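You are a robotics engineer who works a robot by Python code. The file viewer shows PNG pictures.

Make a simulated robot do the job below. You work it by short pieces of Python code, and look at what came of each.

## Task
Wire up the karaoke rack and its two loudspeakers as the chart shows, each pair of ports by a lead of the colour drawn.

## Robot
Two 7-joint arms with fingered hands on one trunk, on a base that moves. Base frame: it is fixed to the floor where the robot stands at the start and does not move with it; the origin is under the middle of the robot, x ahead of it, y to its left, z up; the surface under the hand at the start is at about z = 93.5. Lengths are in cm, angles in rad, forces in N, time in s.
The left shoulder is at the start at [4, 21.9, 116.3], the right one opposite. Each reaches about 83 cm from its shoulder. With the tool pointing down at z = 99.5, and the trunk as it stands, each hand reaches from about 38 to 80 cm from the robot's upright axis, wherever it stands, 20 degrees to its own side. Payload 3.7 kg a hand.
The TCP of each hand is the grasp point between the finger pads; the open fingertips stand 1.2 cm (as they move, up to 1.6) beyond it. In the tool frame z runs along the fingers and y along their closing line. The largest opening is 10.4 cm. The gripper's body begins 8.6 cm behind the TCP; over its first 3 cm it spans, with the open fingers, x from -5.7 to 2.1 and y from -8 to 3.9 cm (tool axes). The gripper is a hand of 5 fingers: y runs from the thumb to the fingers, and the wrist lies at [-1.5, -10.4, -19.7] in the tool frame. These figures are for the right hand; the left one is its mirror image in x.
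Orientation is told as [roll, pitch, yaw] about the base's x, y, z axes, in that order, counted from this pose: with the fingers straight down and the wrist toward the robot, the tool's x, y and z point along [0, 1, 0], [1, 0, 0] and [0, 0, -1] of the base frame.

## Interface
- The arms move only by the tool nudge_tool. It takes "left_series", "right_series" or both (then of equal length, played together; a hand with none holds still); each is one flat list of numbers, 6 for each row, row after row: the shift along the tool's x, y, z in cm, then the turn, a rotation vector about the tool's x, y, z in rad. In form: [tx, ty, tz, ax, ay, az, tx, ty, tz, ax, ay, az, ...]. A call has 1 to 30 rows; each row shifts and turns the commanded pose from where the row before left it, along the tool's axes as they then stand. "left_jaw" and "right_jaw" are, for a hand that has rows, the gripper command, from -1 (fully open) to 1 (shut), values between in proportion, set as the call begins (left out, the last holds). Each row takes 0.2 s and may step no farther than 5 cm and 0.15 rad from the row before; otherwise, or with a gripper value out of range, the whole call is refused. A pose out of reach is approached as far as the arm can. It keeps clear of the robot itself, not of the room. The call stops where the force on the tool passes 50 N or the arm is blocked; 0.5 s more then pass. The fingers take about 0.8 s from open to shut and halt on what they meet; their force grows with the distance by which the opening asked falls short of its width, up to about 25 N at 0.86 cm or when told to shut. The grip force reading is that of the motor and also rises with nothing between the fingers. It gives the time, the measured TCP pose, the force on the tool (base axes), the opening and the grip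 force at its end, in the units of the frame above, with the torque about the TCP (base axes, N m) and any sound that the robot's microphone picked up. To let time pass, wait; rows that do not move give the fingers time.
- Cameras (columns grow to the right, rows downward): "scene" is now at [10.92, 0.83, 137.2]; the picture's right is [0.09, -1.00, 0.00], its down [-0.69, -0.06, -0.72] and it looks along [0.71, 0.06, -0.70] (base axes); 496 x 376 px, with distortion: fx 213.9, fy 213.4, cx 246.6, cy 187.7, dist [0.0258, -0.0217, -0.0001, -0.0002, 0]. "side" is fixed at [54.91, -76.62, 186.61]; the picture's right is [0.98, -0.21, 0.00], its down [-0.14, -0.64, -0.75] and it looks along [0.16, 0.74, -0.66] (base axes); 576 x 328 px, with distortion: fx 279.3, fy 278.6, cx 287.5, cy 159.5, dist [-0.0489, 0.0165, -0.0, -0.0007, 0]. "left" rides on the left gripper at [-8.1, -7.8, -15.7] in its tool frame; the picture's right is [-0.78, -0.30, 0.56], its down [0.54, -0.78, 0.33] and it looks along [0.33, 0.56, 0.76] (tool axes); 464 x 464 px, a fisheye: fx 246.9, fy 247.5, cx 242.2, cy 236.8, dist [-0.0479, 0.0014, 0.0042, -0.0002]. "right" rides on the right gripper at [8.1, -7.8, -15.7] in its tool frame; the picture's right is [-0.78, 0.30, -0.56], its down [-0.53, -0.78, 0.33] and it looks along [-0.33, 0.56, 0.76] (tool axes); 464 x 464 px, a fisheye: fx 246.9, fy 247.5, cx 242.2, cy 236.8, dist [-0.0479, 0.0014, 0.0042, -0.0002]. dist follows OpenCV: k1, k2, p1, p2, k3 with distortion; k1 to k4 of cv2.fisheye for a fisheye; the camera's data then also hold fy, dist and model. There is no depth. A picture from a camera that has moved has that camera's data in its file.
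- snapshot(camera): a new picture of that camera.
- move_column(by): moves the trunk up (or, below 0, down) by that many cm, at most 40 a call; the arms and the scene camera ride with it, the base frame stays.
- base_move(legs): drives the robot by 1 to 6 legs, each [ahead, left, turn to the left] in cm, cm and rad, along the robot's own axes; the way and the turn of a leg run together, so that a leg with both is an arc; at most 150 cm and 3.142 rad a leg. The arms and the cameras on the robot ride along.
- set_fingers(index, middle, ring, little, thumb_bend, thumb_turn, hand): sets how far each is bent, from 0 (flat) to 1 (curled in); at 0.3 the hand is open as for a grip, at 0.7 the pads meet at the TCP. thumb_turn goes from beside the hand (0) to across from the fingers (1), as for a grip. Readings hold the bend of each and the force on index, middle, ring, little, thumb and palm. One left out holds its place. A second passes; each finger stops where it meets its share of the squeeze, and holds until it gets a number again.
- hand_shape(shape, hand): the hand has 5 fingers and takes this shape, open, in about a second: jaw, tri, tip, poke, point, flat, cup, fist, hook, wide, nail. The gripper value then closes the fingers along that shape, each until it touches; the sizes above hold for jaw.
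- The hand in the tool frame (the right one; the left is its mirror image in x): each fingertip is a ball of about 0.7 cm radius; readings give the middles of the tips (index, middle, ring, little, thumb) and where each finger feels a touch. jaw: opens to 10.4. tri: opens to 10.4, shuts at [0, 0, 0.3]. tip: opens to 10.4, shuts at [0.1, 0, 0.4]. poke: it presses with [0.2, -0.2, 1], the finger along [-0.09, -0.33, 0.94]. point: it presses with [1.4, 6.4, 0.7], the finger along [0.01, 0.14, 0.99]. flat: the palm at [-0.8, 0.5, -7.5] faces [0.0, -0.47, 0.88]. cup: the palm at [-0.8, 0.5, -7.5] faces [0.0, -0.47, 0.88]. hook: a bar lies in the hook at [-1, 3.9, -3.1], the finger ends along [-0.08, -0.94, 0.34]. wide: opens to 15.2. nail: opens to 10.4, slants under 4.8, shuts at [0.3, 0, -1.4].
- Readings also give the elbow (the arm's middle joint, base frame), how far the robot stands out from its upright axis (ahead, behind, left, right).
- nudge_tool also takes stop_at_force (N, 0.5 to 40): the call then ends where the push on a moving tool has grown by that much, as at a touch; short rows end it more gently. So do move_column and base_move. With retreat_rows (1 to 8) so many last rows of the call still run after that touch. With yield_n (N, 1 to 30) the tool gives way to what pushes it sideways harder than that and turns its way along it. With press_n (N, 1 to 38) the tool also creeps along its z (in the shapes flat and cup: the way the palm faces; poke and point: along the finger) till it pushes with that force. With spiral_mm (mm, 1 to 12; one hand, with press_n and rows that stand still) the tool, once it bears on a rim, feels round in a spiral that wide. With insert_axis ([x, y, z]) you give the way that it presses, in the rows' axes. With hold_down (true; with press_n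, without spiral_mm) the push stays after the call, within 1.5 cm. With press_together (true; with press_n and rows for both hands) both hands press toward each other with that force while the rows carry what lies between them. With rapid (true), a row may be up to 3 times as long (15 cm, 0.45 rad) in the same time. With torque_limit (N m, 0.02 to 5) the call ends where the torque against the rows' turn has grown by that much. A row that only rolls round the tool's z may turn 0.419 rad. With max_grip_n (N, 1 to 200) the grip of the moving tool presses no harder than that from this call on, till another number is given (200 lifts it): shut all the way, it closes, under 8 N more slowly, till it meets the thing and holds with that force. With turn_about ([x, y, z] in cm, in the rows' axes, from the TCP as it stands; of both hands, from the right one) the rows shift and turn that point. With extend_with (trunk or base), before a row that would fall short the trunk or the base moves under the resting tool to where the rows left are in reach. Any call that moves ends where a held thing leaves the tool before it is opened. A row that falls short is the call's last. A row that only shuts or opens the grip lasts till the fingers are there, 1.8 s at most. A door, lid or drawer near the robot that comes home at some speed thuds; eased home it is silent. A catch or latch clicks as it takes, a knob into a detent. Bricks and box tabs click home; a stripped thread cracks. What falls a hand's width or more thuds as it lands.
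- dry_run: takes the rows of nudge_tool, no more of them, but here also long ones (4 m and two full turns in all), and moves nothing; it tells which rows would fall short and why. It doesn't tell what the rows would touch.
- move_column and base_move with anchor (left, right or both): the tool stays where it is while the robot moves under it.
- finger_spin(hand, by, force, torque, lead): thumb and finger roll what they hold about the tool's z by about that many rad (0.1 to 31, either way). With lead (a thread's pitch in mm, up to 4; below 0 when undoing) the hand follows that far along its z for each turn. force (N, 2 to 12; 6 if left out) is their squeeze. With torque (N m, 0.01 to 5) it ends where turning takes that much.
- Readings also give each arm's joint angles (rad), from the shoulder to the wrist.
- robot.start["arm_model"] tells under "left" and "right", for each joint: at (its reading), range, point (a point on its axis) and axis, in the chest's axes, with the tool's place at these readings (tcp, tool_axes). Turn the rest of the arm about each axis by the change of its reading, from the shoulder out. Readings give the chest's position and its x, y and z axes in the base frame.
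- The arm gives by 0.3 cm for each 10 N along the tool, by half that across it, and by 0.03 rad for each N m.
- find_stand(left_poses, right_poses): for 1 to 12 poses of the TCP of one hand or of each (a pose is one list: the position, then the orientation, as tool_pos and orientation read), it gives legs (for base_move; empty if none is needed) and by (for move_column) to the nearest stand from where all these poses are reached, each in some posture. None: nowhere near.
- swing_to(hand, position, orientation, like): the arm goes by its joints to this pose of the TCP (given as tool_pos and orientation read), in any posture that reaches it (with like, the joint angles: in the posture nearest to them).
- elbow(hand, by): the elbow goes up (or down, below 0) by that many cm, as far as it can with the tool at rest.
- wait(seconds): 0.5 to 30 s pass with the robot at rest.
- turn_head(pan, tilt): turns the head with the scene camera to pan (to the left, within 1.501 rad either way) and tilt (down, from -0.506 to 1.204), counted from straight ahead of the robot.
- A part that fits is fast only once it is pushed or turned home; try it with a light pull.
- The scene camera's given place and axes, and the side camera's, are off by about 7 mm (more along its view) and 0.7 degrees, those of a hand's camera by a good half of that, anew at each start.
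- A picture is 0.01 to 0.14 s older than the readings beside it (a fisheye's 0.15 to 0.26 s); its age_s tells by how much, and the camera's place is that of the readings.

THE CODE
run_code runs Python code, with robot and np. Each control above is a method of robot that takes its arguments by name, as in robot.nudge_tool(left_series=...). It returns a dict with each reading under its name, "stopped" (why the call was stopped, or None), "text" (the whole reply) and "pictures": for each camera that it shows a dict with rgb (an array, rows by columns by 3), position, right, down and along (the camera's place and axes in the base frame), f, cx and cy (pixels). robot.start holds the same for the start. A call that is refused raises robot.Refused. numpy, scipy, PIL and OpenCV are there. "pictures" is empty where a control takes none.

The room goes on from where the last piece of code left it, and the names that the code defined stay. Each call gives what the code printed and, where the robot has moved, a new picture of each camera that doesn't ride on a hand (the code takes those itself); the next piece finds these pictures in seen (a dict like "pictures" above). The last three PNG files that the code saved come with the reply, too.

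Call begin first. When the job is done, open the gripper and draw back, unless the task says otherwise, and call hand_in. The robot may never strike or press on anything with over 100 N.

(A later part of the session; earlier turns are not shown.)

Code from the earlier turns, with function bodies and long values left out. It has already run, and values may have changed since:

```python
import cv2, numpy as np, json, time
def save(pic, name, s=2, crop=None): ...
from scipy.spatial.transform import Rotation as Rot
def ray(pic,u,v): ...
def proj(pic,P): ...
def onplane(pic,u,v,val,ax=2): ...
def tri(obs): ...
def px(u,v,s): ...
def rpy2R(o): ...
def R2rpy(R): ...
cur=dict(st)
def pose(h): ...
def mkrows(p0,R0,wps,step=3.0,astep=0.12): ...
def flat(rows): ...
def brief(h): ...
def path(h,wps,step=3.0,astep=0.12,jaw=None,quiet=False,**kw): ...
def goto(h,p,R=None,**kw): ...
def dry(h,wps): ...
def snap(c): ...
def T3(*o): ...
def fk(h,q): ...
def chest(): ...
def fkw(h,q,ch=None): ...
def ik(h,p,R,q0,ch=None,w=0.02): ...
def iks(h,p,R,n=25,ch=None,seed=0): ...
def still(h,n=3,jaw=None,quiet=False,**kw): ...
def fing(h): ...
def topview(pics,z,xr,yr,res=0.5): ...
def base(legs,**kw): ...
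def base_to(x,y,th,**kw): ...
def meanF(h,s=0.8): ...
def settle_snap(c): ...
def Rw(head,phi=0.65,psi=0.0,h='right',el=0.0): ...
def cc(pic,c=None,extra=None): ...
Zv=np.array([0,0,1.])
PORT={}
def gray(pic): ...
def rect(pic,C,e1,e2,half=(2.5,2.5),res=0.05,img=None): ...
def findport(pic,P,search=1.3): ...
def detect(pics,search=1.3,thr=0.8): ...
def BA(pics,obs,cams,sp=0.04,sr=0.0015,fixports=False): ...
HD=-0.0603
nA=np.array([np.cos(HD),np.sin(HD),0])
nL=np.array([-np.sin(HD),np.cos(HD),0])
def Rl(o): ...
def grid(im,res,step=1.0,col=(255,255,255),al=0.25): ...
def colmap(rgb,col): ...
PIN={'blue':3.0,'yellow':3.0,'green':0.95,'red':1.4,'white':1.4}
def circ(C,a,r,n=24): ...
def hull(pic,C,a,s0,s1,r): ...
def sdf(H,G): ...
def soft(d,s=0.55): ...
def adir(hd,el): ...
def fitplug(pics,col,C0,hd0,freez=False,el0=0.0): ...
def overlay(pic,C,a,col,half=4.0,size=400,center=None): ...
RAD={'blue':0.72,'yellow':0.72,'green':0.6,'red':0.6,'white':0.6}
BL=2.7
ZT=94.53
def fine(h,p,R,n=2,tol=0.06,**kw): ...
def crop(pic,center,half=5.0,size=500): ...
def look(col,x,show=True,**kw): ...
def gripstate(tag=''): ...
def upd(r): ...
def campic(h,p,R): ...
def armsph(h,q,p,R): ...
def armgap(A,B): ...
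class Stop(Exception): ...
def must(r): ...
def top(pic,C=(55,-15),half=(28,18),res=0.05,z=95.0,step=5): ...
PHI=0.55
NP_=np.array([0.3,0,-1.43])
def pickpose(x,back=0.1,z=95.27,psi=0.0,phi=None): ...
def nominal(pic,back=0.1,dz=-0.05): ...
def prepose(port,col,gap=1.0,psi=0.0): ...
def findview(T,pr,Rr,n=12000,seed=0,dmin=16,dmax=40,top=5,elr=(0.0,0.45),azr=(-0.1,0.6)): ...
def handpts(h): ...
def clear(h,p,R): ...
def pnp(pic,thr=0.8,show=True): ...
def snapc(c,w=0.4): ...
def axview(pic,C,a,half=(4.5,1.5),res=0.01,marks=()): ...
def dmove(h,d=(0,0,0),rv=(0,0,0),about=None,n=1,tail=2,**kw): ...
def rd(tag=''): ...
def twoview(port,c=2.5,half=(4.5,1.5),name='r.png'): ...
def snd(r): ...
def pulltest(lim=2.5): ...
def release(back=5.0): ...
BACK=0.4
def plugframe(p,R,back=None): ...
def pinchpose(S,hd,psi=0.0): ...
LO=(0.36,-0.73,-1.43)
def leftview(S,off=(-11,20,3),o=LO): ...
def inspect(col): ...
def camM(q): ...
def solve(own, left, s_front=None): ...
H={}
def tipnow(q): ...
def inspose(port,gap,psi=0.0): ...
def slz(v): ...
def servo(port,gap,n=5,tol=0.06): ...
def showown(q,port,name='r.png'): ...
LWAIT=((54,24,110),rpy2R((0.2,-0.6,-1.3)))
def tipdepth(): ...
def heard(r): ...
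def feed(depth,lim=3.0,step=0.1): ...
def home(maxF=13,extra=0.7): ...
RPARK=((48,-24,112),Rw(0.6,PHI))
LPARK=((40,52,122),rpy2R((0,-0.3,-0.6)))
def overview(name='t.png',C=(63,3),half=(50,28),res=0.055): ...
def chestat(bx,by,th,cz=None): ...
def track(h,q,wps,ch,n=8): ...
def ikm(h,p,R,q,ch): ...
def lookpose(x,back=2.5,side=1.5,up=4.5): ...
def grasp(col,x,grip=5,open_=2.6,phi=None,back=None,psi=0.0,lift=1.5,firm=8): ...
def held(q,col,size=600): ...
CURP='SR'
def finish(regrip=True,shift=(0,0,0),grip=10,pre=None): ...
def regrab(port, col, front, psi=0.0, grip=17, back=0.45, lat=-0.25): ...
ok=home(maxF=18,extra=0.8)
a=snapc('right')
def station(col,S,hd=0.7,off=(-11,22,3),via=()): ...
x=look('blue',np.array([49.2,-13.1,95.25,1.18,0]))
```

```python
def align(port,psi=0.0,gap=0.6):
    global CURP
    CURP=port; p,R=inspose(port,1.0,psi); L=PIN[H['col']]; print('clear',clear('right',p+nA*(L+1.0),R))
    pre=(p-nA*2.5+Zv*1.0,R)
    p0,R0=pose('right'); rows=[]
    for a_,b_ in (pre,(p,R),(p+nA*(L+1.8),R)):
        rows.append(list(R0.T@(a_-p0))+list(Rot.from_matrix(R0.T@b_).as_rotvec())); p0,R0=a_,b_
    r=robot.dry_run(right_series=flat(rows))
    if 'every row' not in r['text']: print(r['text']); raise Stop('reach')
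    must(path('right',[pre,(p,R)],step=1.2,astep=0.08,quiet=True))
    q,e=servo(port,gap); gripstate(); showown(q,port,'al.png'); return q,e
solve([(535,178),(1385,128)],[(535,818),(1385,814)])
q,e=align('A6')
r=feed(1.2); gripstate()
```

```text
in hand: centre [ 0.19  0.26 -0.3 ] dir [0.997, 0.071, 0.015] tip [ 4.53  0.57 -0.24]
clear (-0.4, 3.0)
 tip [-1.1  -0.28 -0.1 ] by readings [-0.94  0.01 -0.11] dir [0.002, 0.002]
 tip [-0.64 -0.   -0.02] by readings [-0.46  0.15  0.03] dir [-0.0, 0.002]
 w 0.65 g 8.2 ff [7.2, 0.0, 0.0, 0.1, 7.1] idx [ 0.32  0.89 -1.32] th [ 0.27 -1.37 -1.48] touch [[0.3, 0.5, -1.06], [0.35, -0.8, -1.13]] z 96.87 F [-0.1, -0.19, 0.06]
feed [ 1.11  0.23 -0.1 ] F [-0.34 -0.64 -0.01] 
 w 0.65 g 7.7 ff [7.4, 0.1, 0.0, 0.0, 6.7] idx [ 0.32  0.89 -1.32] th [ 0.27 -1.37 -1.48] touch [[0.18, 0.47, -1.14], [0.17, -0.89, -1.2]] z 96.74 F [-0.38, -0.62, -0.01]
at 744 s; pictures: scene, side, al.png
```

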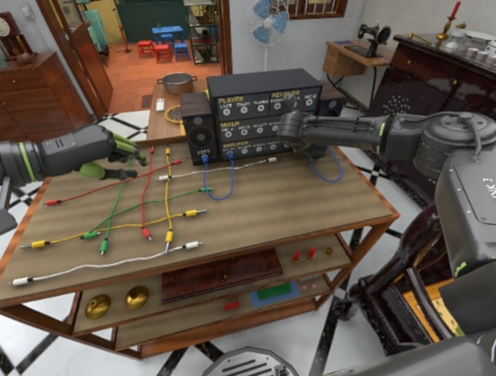

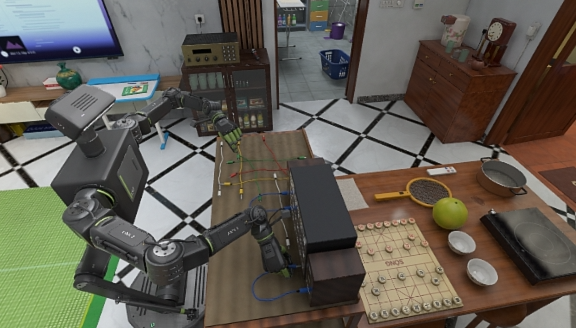

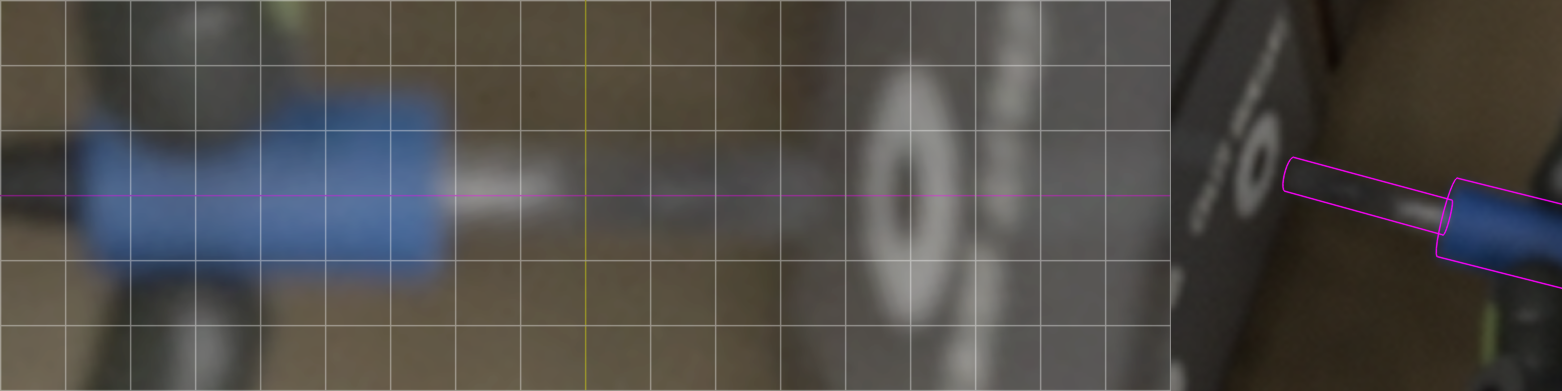

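```python
import inspect
import inspect as insp_mod, linecache
src=[]
for k,v in list(linecache.cache.items()):
    try:
        t=''.join(v[2])
    except Exception: continue
    if 'def inspect(' in t and 'linecache' not in t:
        i=t.index('def inspect('); src.append((k,t[i:i+1300]))
for k,t in src: print(k); print(t); print('-----')
print(RAD,PIN,NP_,LO,PHI,BACK,ZT)
```

```text
code63
-----
{'blue': 0.72, 'yellow': 0.72, 'green': 0.6, 'red': 0.6, 'white': 0.6} {'blue': 3.0, 'yellow': 3.0, 'green': 0.95, 'red': 1.4, 'white': 1.4} [ 0.3   0.   -1.43] (0.36, -0.73, -1.43) 0.55 0.4 94.53
at 744 s; pictures: none, as the robot has not moved
```

```python
t=src[0][1]; exec(t[:t.index("x,e=fitplug")])
ok=finish(regrip=True, shift=-0.3*Zv, grip=17, pre=1.5); print(ok)
```

```text
feed [ 1.56  0.25 -0.08] F [-3.02 -0.32  0.04] 
regrip w 0.82 g 16.9 ff [13.9, 0.0, 0.0, 0.0, 13.7] idx [ 0.29  0.97 -1.32] th [ 0.31 -1.16 -1.5 ] touch [[0.32, 0.55, -1.31], [0.34, -0.6, -1.19]] z 96.49 F [-0.27, -0.2, 0.1]
   [ 1.79  0.28 -0.05] F [-3.07  0.19  0.15] w 0.82 g 17.0
   [2.3  0.26 0.13] F [-3.3  -0.3  -0.02] w 0.82 g 16.4
   [2.24 0.17 0.06] F [-4.92  0.1   0.24] w 0.82 g 17.1
   [ 2.41  0.15 -0.04] F [-7.26  0.84  0.47] w 0.82 g 17.4
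   [ 2.7   0.14 -0.03] F [-8.38  0.45  0.19] w 0.83 g 17.0
   [2.83 0.09 0.03] F [-10.77   0.44   0.11] w 0.83 g 17.2
   [ 3.25  0.16 -0.14] F [-7.78  0.7   0.22] w 0.83 g 17.0
   [ 3.3   0.24 -0.04] F [-7.78 -0.28  0.16] w 0.83 g 17.2
   [ 3.49  0.15 -0.03] F [-8.2  -0.49 -0.05] w 0.82 g 17.2
   SOUND ['heard: snap']
   [3.77 0.17 0.01] F [-8.1   0.1  -0.12] w 0.82 g 16.9
pull s,l,z [-0.97  0.11 -1.45] rot [0.004, 0.01, -0.07] F [3.72, -2.53, 0.24] None
open w 2.5 g 0.1 ff [0.0, 0.8, 0.0, 0.1, 0.0] idx [ 0.27  2.04 -1.4 ] th [ 0.26 -2.04 -1.57] touch [[-1.06, 0.31, -2.38]] z 96.49 F [0.87, -0.66, 0.57]
True
at 771 s; pictures: scene, side, r.png
```

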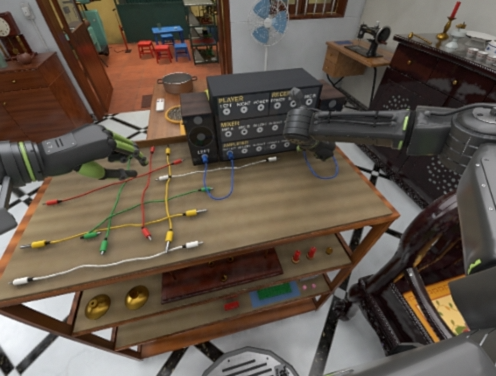

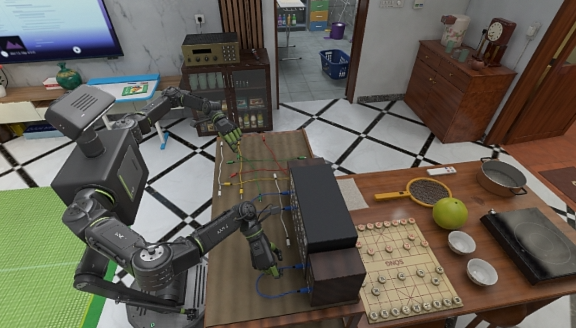

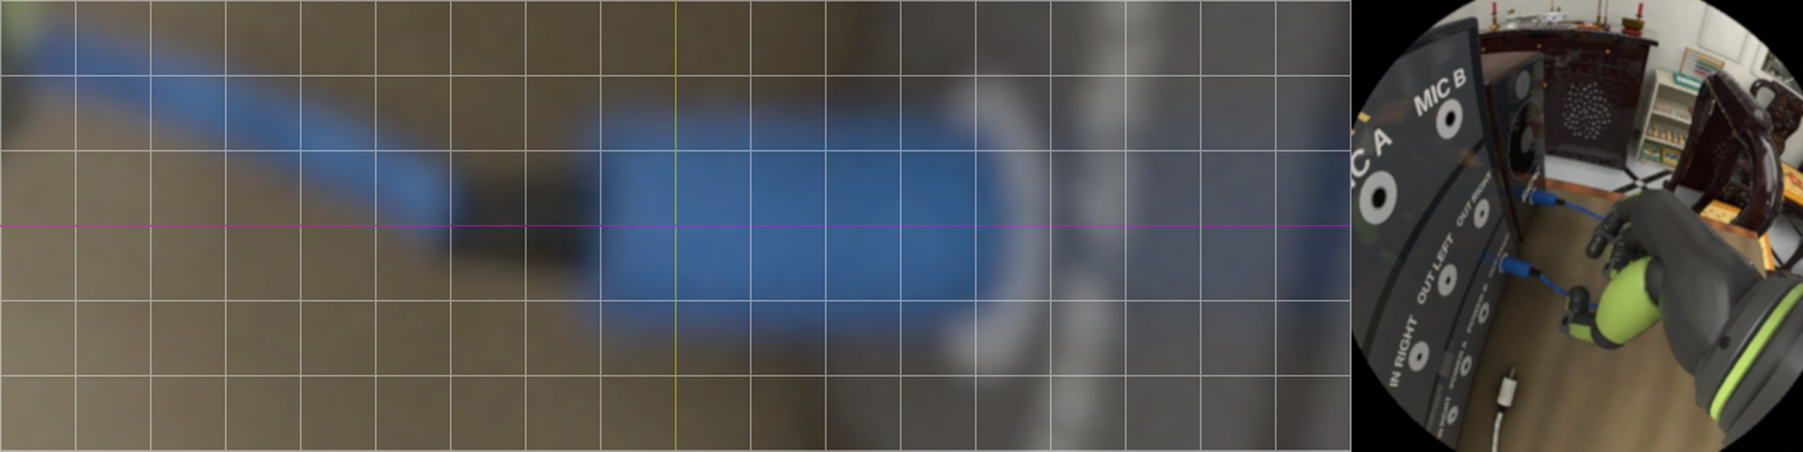

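```python
p,R=pose('right'); print(p,R2rpy(R)); print(RPARK,LPARK,LWAIT)
must(goto('right',p+np.array([-6,0,8]),R,step=2))
print(cur['right_joints'] if 'right_joints' in cur else [k for k in cur.keys()])
upd(robot.turn_head(pan=0.05,tilt=0.8))
q=overview()
```

```text
[ 62.38 -30.67  99.16] [ 0.54  0.   -1.7 ]
((48, -24, 112), array([[ 0.7 ,  0.56,  0.43],
       [ 0.48, -0.83,  0.3 ],
       [ 0.52,  0.  , -0.85]])) ((40, 52, 122), array([[ 0.56,  0.79,  0.24],
       [ 0.83, -0.54, -0.17],
       [-0.  ,  0.3 , -0.96]])) ((54, 24, 110), array([[ 0.91,  0.22,  0.34],
       [ 0.37, -0.8 , -0.48],
       [ 0.16,  0.56, -0.81]]))
right p [ 56.47 -30.75 107.39] o [0.54, 0.001, -1.701] F [0.5, 0.5, 0.3] w 2.51 g 0.2 el [25.76, -39.77, 125.97] stop None
['stopped', 'text', 'time_s', 'left_tool_pos', 'left_orientation', 'left_wrist_force', 'left_torque', 'left_gripper_width', 'left_finger_force', 'left_shape', 'left_bend', 'left_finger forces', 'left_fingertips', 'left_joint angles', 'left_elbow', 'right_tool_pos', 'right_orientation', 'right_wrist_force', 'right_torque', 'right_gripper_width', 'right_finger_force', 'right_shape', 'right_bend', 'right_finger forces', 'right_fingertips', 'right_joint angles', 'right_elbow', 'trunk travel left (down, up)', 'robot x, y, heading', 'stands out', 'chest position', 'chest axes', 'head pan, tilt', 'pictures', 'arm_model', "right joints allow a turn about the tool's z of", 'left_mean force', 'right_mean force', 'stopped in row 8 (right hand)', 'right hand out of reach, approached as far as the arm can', "left joints allow a turn about the tool's z of", 'stopped in row 10 (right hand)', 'stopped in row 4 (right hand)', 'stopped in row 13 (right hand)', 'heard', 'stopped in row 24 (right hand)', 'stopped in row 25 (right hand)', 'stopped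 in row 23 (right hand)', 'stopped in row 7 (right hand)']
at 773 s; pictures: scene, side, t.png
```

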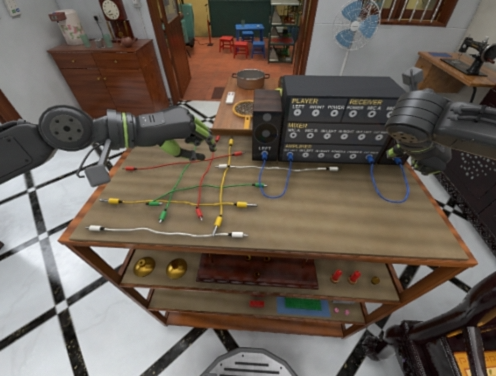

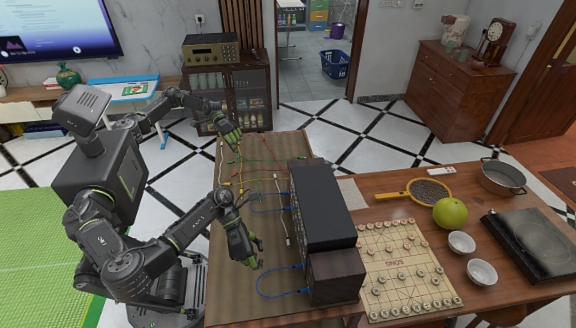

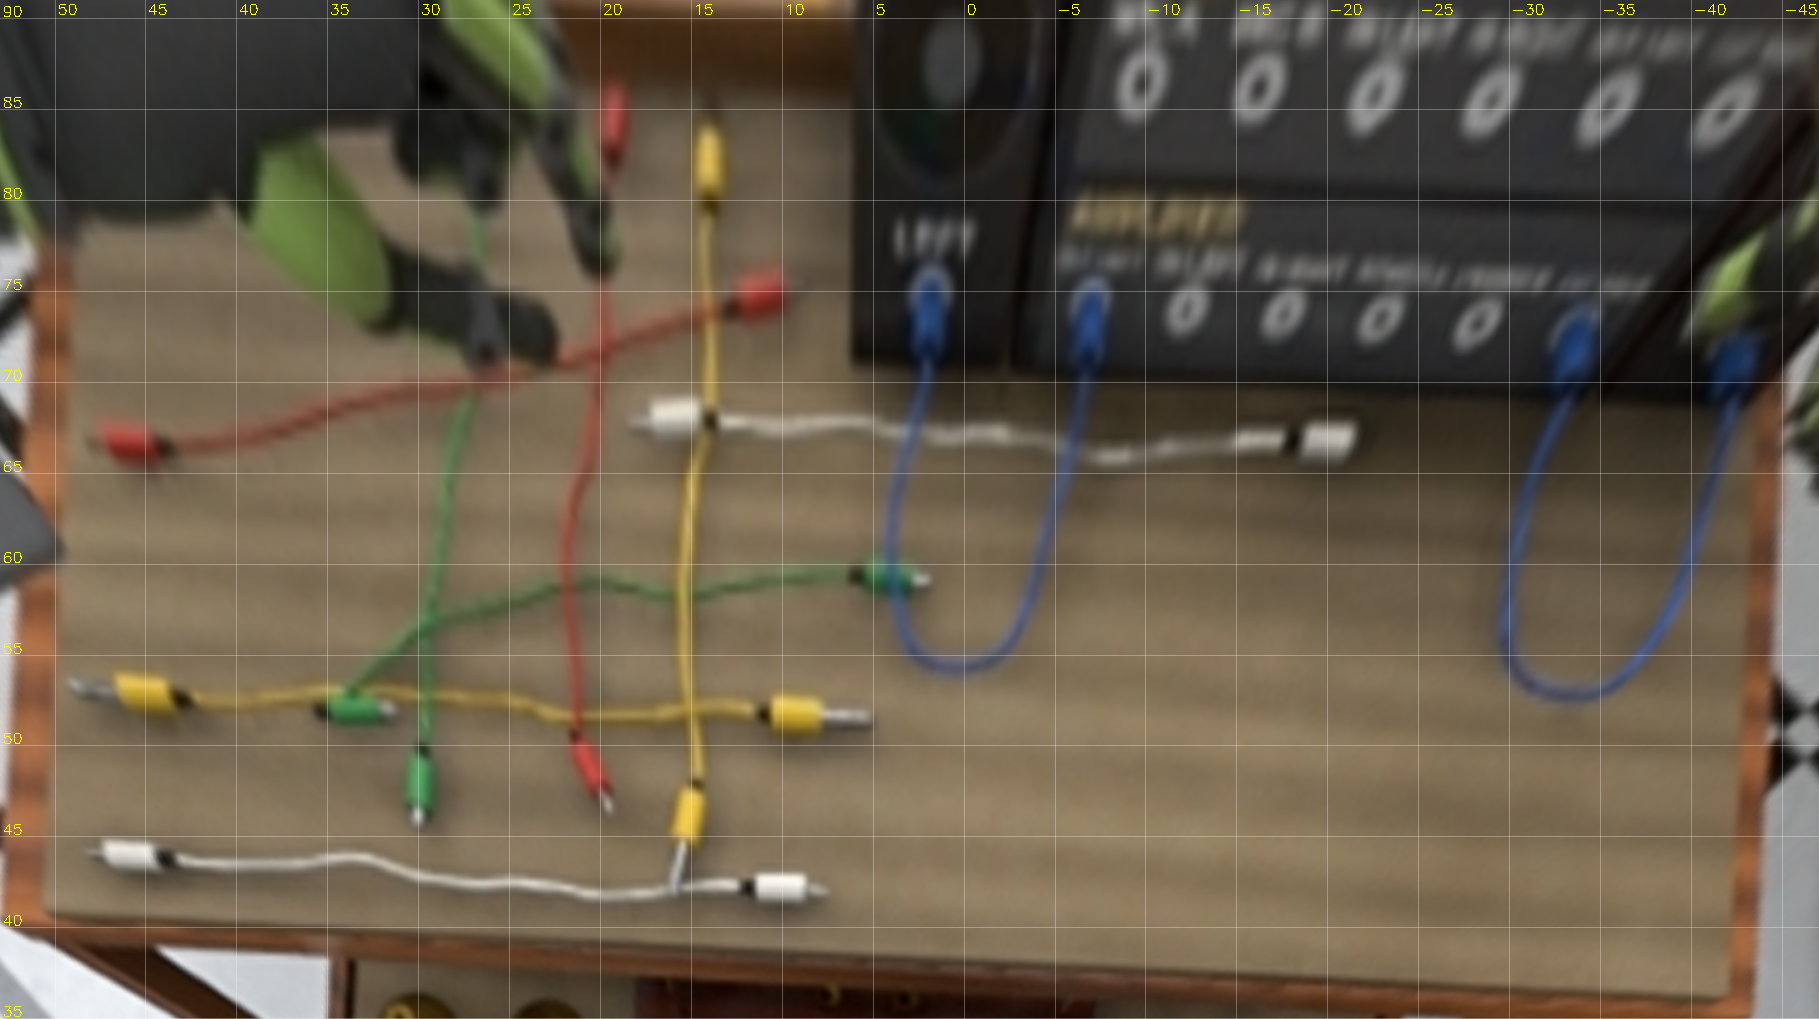

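```python
def lpark():
    bx,by,th=cur['robot x, y, heading']
    must(goto('left',(40,by+45,122),LPARK[1],step=4,quiet=True))
lpark()
must(path('right',[pinchpose((52,-10,110),0.8),pinchpose((50,2,110),1.9)],step=3,quiet=True))
base_to(3.7,30,-0.054); print(cur['robot x, y, heading'])
x=np.array([47.8,30,95.13,np.pi,0])
p,R=lookpose(x)
r=dry('right',[pinchpose((50,28,106),2.6),(p,R),pickpose(x,back=0.4,phi=0.25)])
print(cur['right_joint angles'])
```

```text
base [3.91, 30.2, -0.046] None [52.9, 32.0, 61.3, 49.4]
[3.91, 30.2, -0.046]
every row is in reach
right fingertips at the last pose, as now bent (base frame): [[48.1, 31.9, 95.3], [50.1, 29.5, 98.2], [51.9, 29.2, 98.6], [53.1, 29.1, 99.0], [48.2, 27.9, 95.4]]
[1.848, 0.785, -1.747, 1.958, 1.569, -0.714, 1.058]
at 782 s; pictures: scene, side
```

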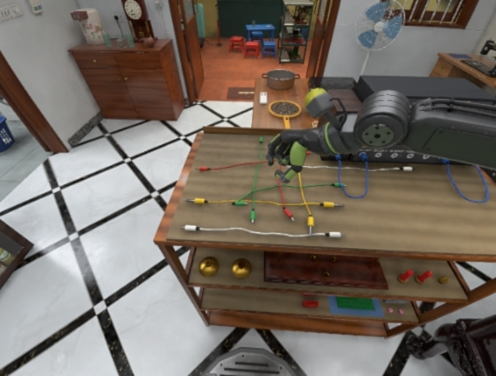

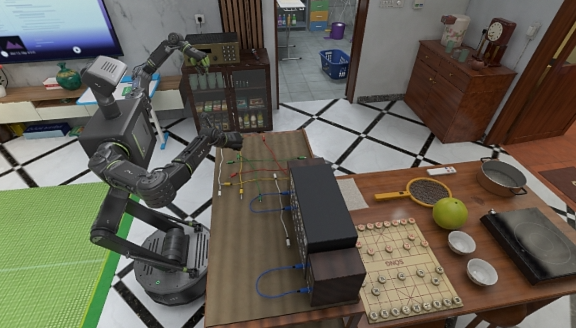

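```python
must(path('right',[pinchpose((50,28,106),2.6)],step=3,quiet=True))
x=look('green',x)
```

```text
plug [48.21 29.96 95.13  3.08  0.  ] 0.071
at 786 s; pictures: scene, side, look.png
```

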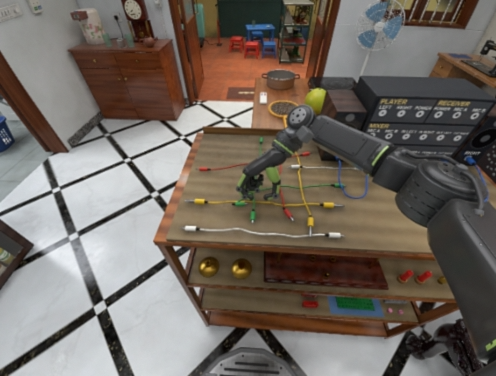

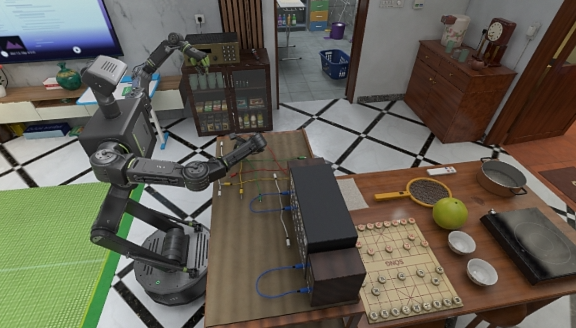

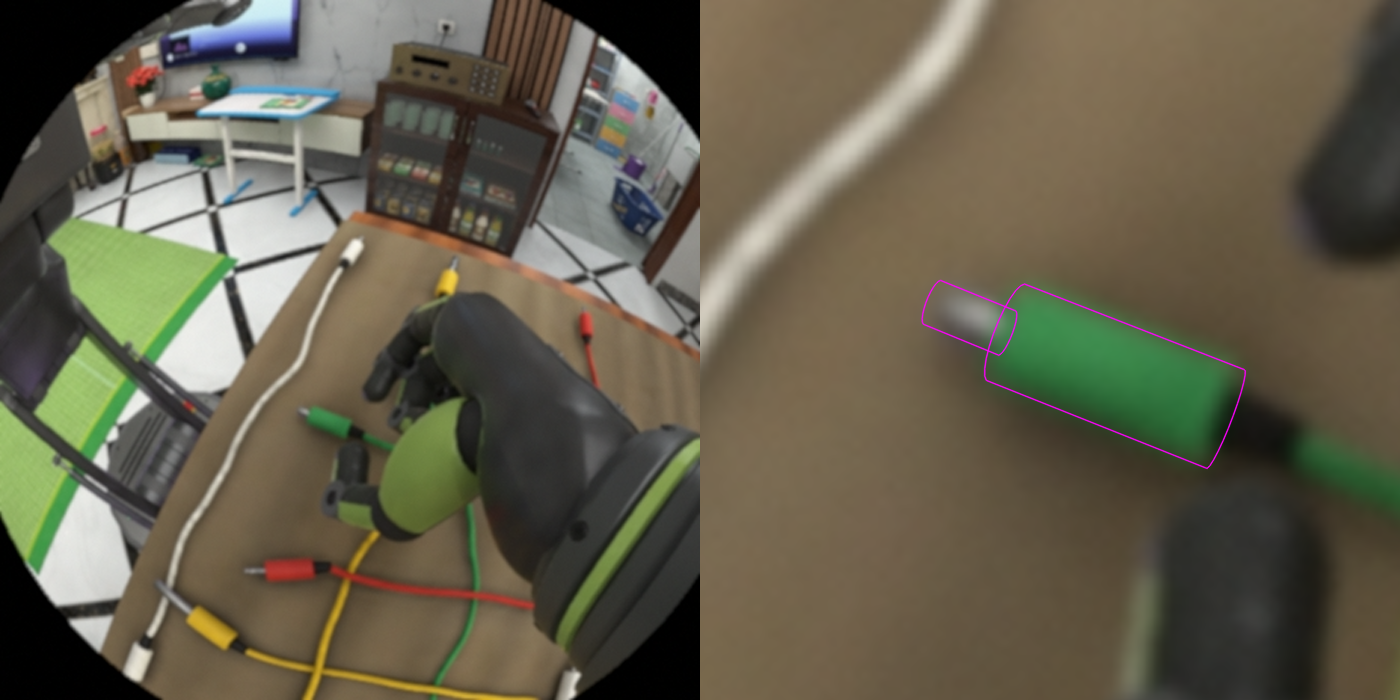

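```python
def heldv(q,col,phi=None,size=600):
    phi=PHI if phi is None else phi; R=q['tR']; a=R@np.array([np.cos(phi),0,np.sin(phi)])
    return overlay(q,q['tp']+R@NP_+a*BACK,a,col,size=size)
a1,a2=grasp('green',x,phi=0.3,open_=2.4)
save(np.hstack([heldv(a1,'green',0.3),heldv(a2,'green',0.3)]),'r.png',1)
```

```text
down [ 0.   -0.06  0.03] None
press w 2.46 g 0.1 ff [0.0, 0.0, 2.5, 0.0, 0.0] idx [ 0.31  1.87 -1.4 ] th [ 0.26 -2.04 -1.57] touch [[-3.07, 2.36, -2.74]] z 93.84 F [0.22, -0.16, 2.19]
shut w 0.63 g 5.4 ff [6.5, 0.1, 0.1, 0.1, 5.8] idx [ 0.31  0.84 -1.28] th [ 0.3  -1.3  -1.49] touch [[0.28, 0.47, -1.23], [0.13, -0.81, -1.31]] z 93.64 F [-0.18, 0.13, 1.16]
firm w 0.63 g 7.5 ff [7.2, 0.1, 0.0, 0.0, 7.8] idx [ 0.42  0.94 -1.45] th [ 0.3  -1.3  -1.49] touch [[0.39, 0.36, -1.34], [0.23, -0.71, -1.33]] z 93.62 F [0.22, 0.13, 2.55]
lifted w 0.57 g 8.0 ff [6.4, 0.1, 0.0, 0.0, 6.3] idx [ 0.42  0.94 -1.45] th [ 0.3  -1.3  -1.49] touch [[0.43, 0.4, -1.33], [0.33, -0.82, -1.38]] z 95.2 F [-0.04, -0.26, 0.02]
at 796 s; pictures: scene, side, r.png
```

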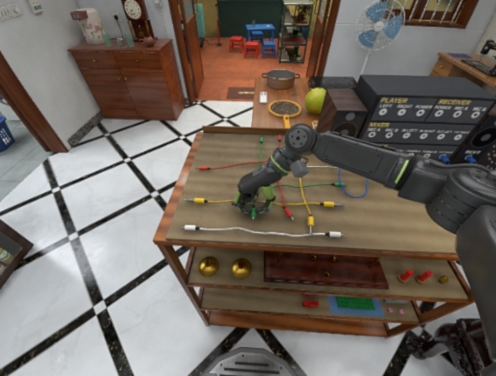

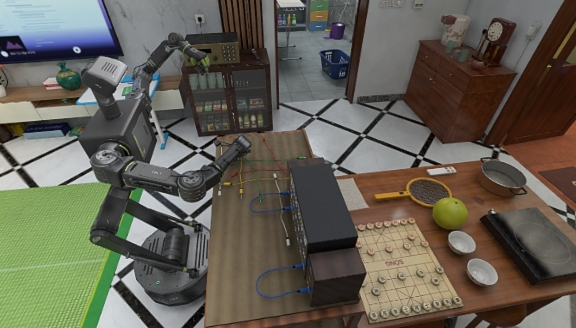

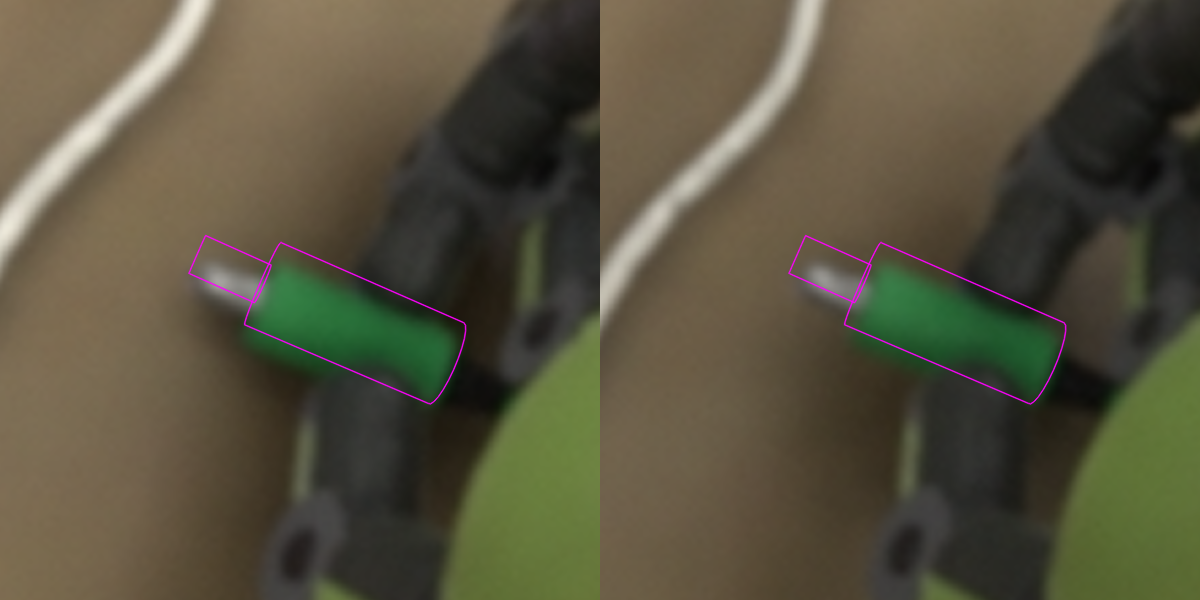

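```python
def pp(S,hd,phi=None,psi=0.0):
    R=Rw(hd,PHI if phi is None else phi,psi); return np.array(S,float)-R@NP_,R
must(path('right',[pp((46,30,104),3.0,0.3),pp((46,30,112),2.6,0.35)],step=1.2,astep=0.08,quiet=True)); still('right',2,quiet=True); gripstate()
upd(robot.turn_head(pan=0.0,tilt=0.75))
q=overview(C=(63,20),half=(35,28),res=0.06)
```

```text
w 0.57 g 7.9 ff [6.3, 0.0, 0.0, 0.1, 6.2] idx [ 0.42  0.94 -1.45] th [ 0.3  -1.3  -1.49] touch [[0.39, 0.36, -1.33], [0.29, -0.84, -1.42]] z 110.68 F [0.21, -0.03, 0.17]
at 801 s; pictures: scene, side, t.png
```

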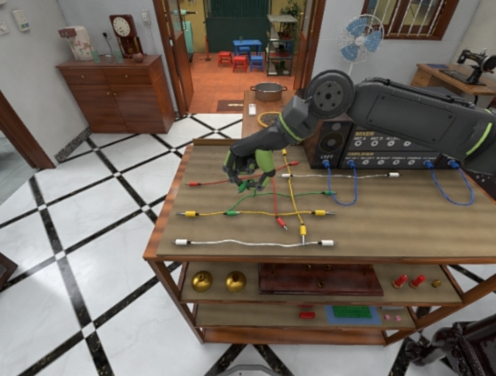

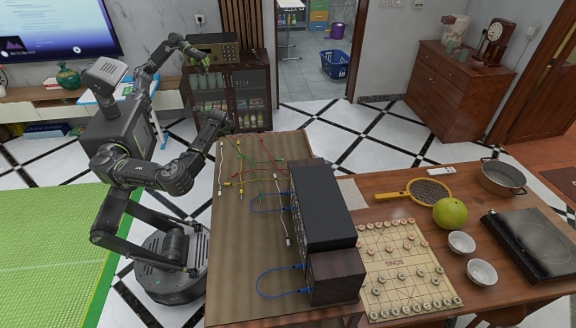

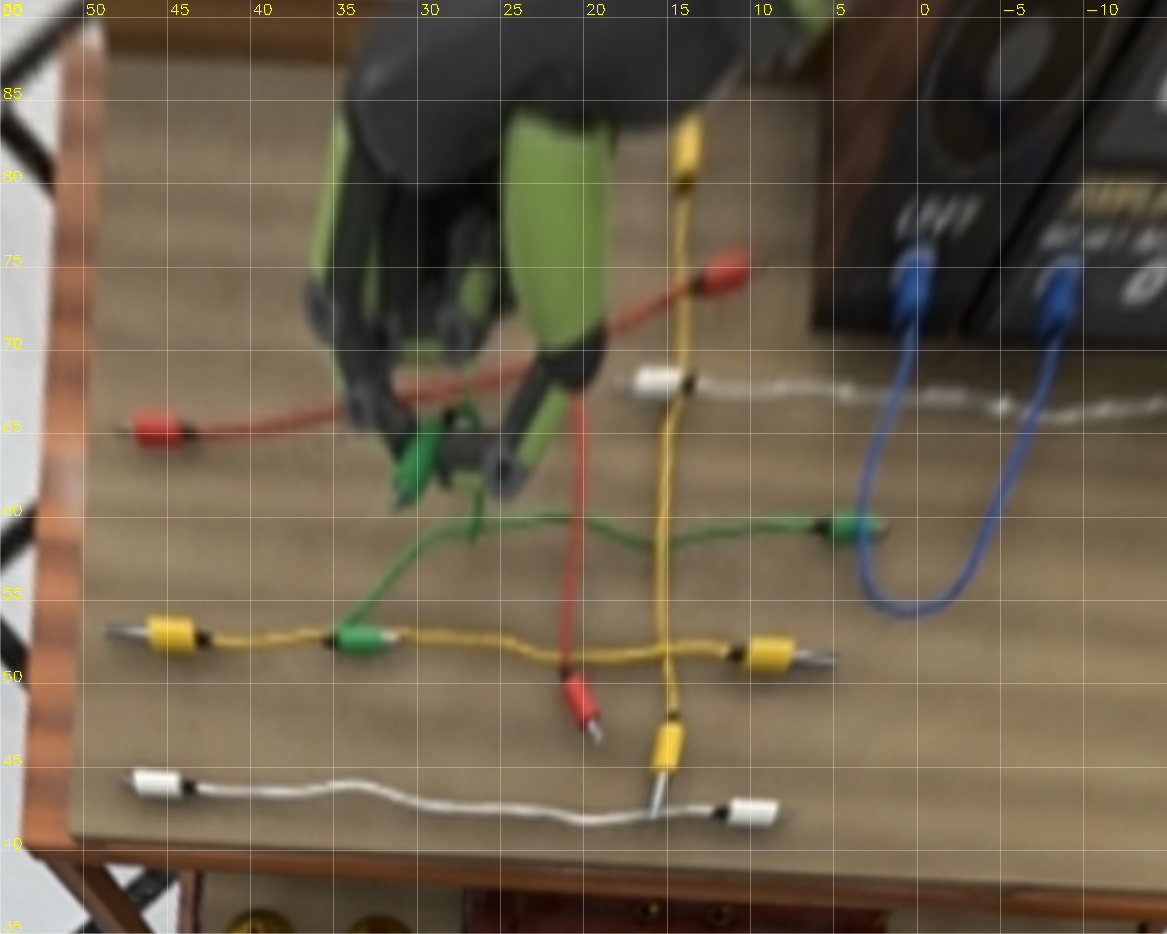

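```python
def views(C,hw=28,name='v.png'):
    s=cc(snap('scene')); d=cc(snap('side')); r=cc(snap('right')); ims=[]
    for q in (s,d):
        uv=proj(q,np.array(C,float)); dd=np.linalg.norm(np.array(C)-q['position']); hp=hw*q['f']/dd; k=700/(2*hp)
        M=np.array([[k,0,350-k*uv[0]],[0,k,350-k*uv[1]]]); ims.append(cv2.warpAffine(q['rgb'],M,(700,700),flags=cv2.INTER_CUBIC))
    ims.append(cv2.resize(r['rgb'],(700,700),interpolation=cv2.INTER_CUBIC))
    save(np.hstack(ims),name,1); return s,d,r
must(path('right',[pp((45,29,122),2.0,0.45)],step=1.2,astep=0.08,quiet=True,stop_at_force=4)); still('right',2,quiet=True); gripstate()
_=views((55,27,105))
```

```text
w 0.56 g 8.1 ff [6.1, 0.0, 0.0, 0.0, 6.0] idx [ 0.35  0.81 -1.38] th [ 0.3  -1.3  -1.49] touch [[0.41, 0.41, -1.39], [0.26, -0.82, -1.34]] z 120.48 F [0.52, -0.08, -0.32]
at 806 s; pictures: scene, side
```

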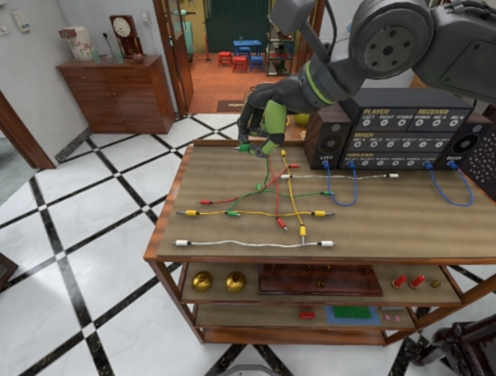

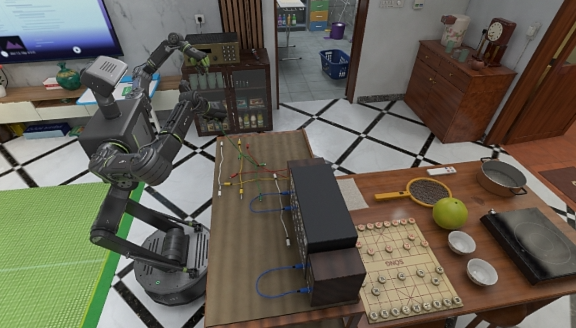

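```python
def views(C,hw=28,name='v.png',n=600):
    s=cc(snap('scene')); d=cc(snap('side')); r=cc(snap('right')); ims=[]
    for q in (s,d):
        uv=proj(q,np.array(C,float)); dd=np.linalg.norm(np.array(C)-q['position']); hp=hw*q['f']/dd; k=n/(2*hp)
        M=np.array([[k,0,n/2-k*uv[0]],[0,k,n/2-k*uv[1]]]); ims.append(cv2.warpAffine(q['rgb'],M,(n,n),flags=cv2.INTER_CUBIC))
    ims.append(cv2.resize(r['rgb'],(n,n),interpolation=cv2.INTER_CUBIC))
    save(np.hstack(ims),name,1); return s,d,r
_=views((55,27,105))
```

```text
at 807 s; pictures: v.png
```

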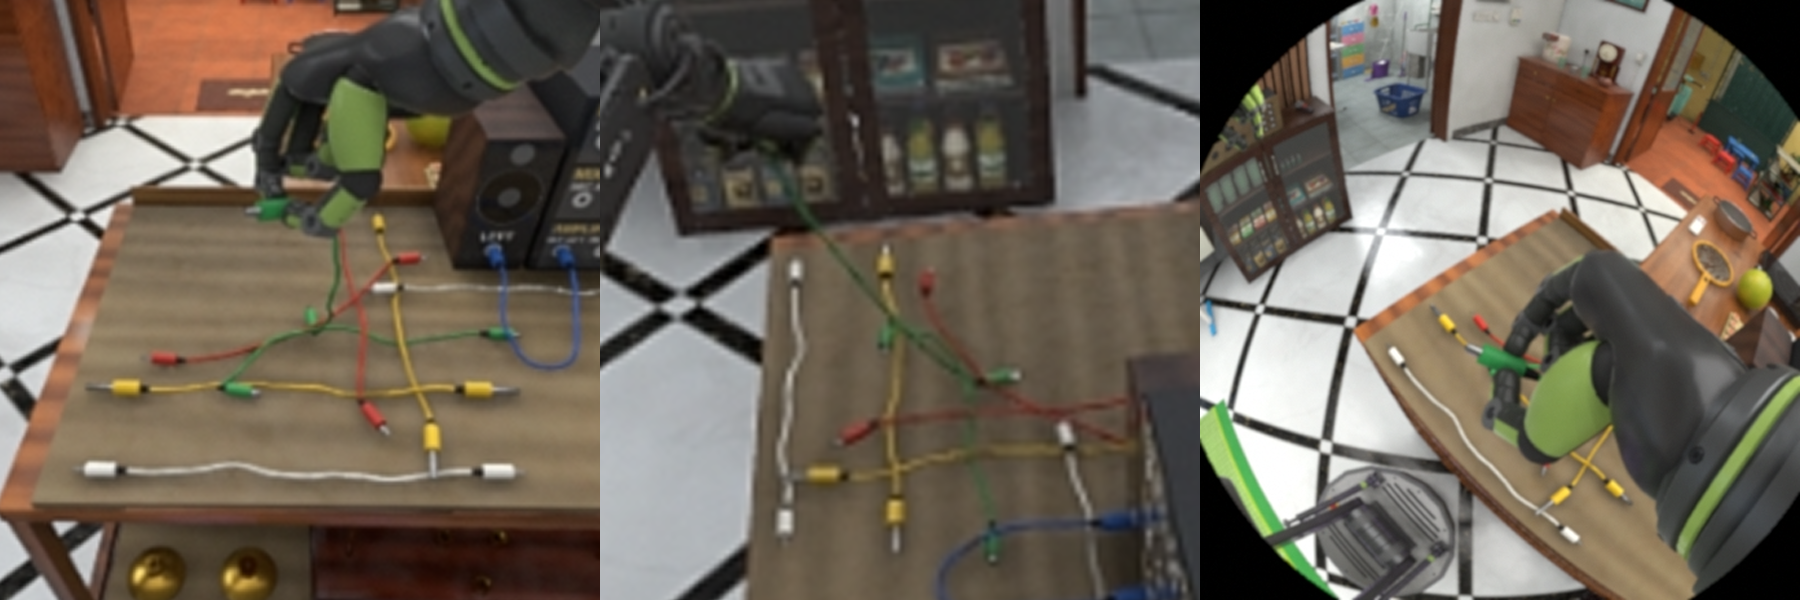

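```python
r=path('right',[pp((48,28,129),1.8,0.5)],step=0.8,astep=0.06,quiet=True,stop_at_force=3); print(r['stopped']); still('right',3,quiet=True); gripstate()
_=views((55,27,107))
```

```text
None
 w 0.56 g 8.1 ff [5.7, 0.1, 0.0, 0.1, 5.9] idx [ 0.35  0.81 -1.38] th [ 0.3  -1.3  -1.49] touch [[0.3, 0.4, -1.14], [0.35, -0.83, -1.3]] z 127.45 F [-0.17, 0.11, -0.3]
at 811 s; pictures: scene, side, v.png
```

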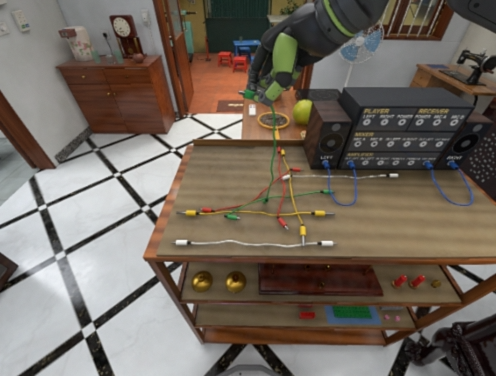

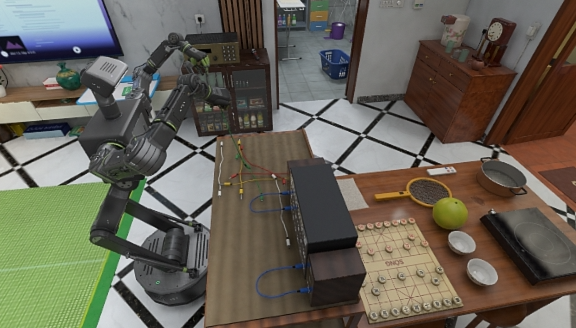

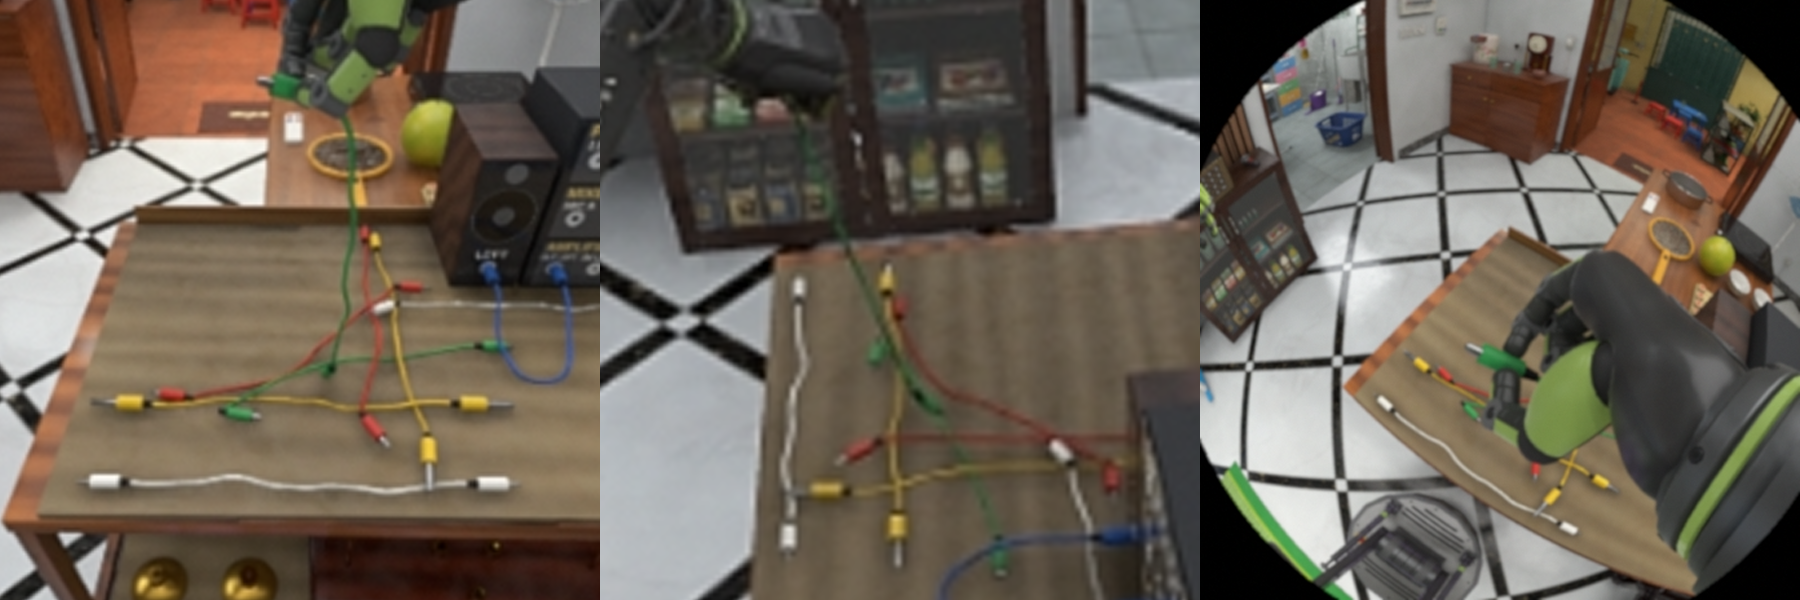

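```python
r=path('right',[pp((50,28,135),1.5,0.55)],step=0.8,astep=0.06,quiet=True,stop_at_force=3); print(r['stopped']); still('right',3,quiet=True); gripstate()
_=views((52,27,110))
```

```text
None
 w 0.55 g 8.0 ff [6.4, 0.0, 0.0, 0.1, 6.4] idx [ 0.35  0.81 -1.38] th [ 0.21 -1.27 -1.47] touch [[0.36, 0.43, -1.21], [0.38, -0.72, -1.37]] z 133.7 F [-0.12, -0.07, -0.29]
at 816 s; pictures: scene, side, v.png
```

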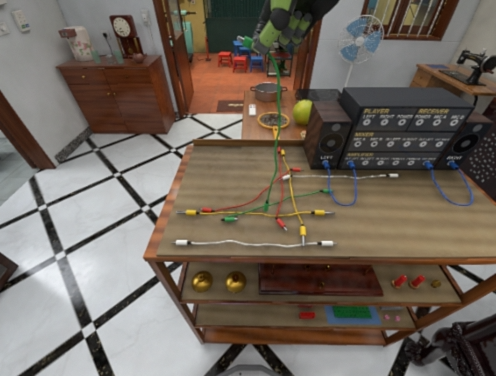

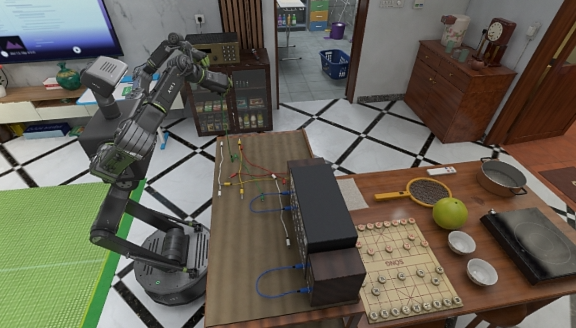

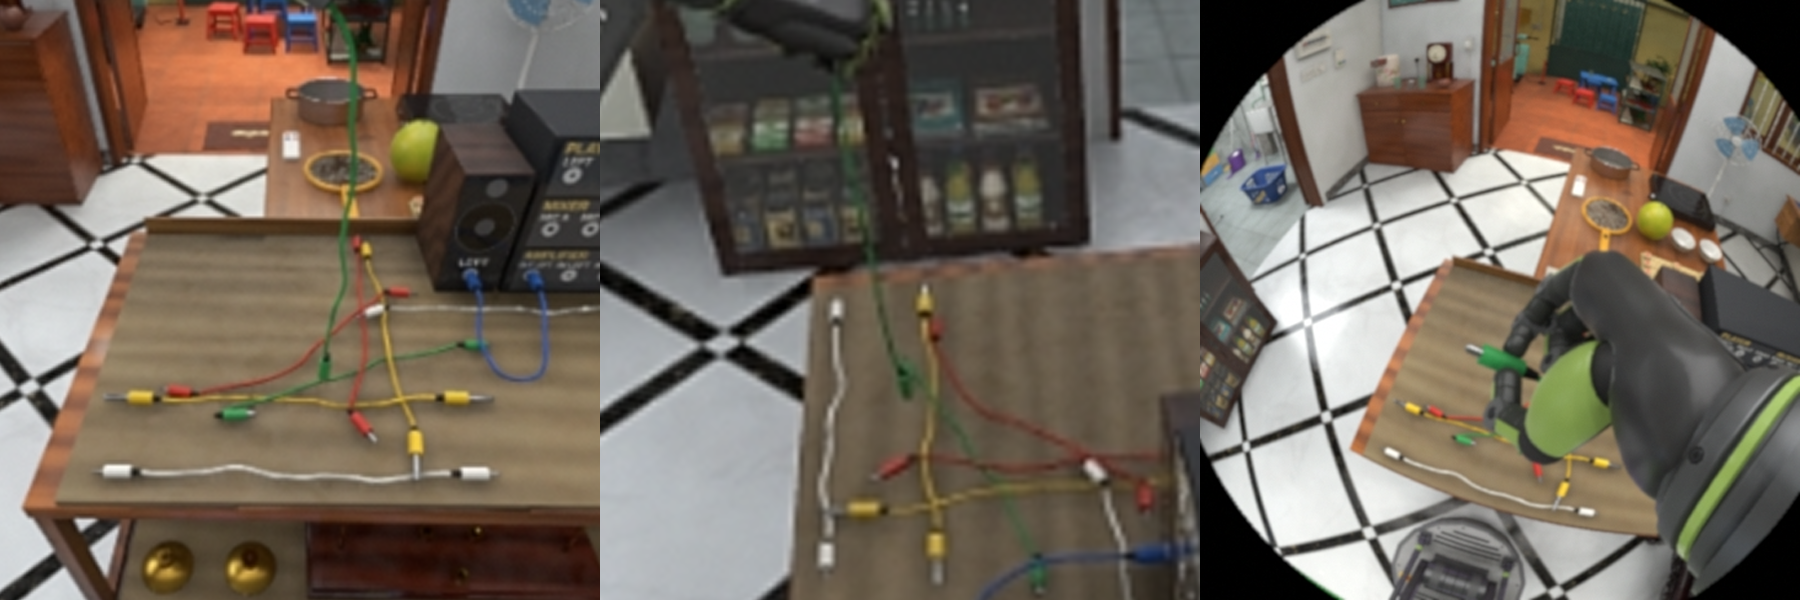

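```python
s,d,r_=views((52,27,110))
def lay(T,E,hd0,hd1,z0=131.5,phi=0.55,n=8):
    # T: where the tail touches down (x,y); E: end of the pinch (x,y,z)
    T=np.array(T,float); E=np.array(E,float); wps=[]
    for k in range(1,n+1):
        a=k/n*np.pi/2; xy=T+(E[:2]-T)*np.sin(a); z=E[2]+(z0-E[2])*np.cos(a)
        wps.append(pp((xy[0],xy[1],z),hd0+(hd1-hd0)*k/n,phi))
    return wps
base_to(3.7,10,-0.054); print(cur['robot x, y, heading']); gripstate()
w0=[pp((47,4,135),0.8),pp((47,3,132),0.7)]
w=lay((47,3),(58,-23,97.5),0.7,0.0)
r=dry('right',w0+w)
must(path('right',w0,step=1.2,astep=0.08,quiet=True)); upd(robot.wait(seconds=1.5))
_=views((48,2,110))
```

```text
base [3.18, 10.02, -0.055] None [51.4, 32.2, 60.9, 42.8]
[3.18, 10.02, -0.055]
 w 0.55 g 8.0 ff [5.6, 0.0, 0.0, 0.1, 5.9] idx [ 0.35  0.81 -1.38] th [ 0.31 -1.35 -1.47] touch [[0.36, 0.42, -1.14], [0.31, -0.71, -1.36]] z 133.64 F [-0.12, -0.07, -0.29]
every row is in reach
right fingertips at the last pose, as now bent (base frame): [[58.1, -23.8, 97.5], [54.6, -22.8, 100.7], [52.9, -22.5, 100.4], [51.6, -22.4, 100.2], [57.9, -21.7, 97.6]]
at 826 s; pictures: scene, side, v.png
```

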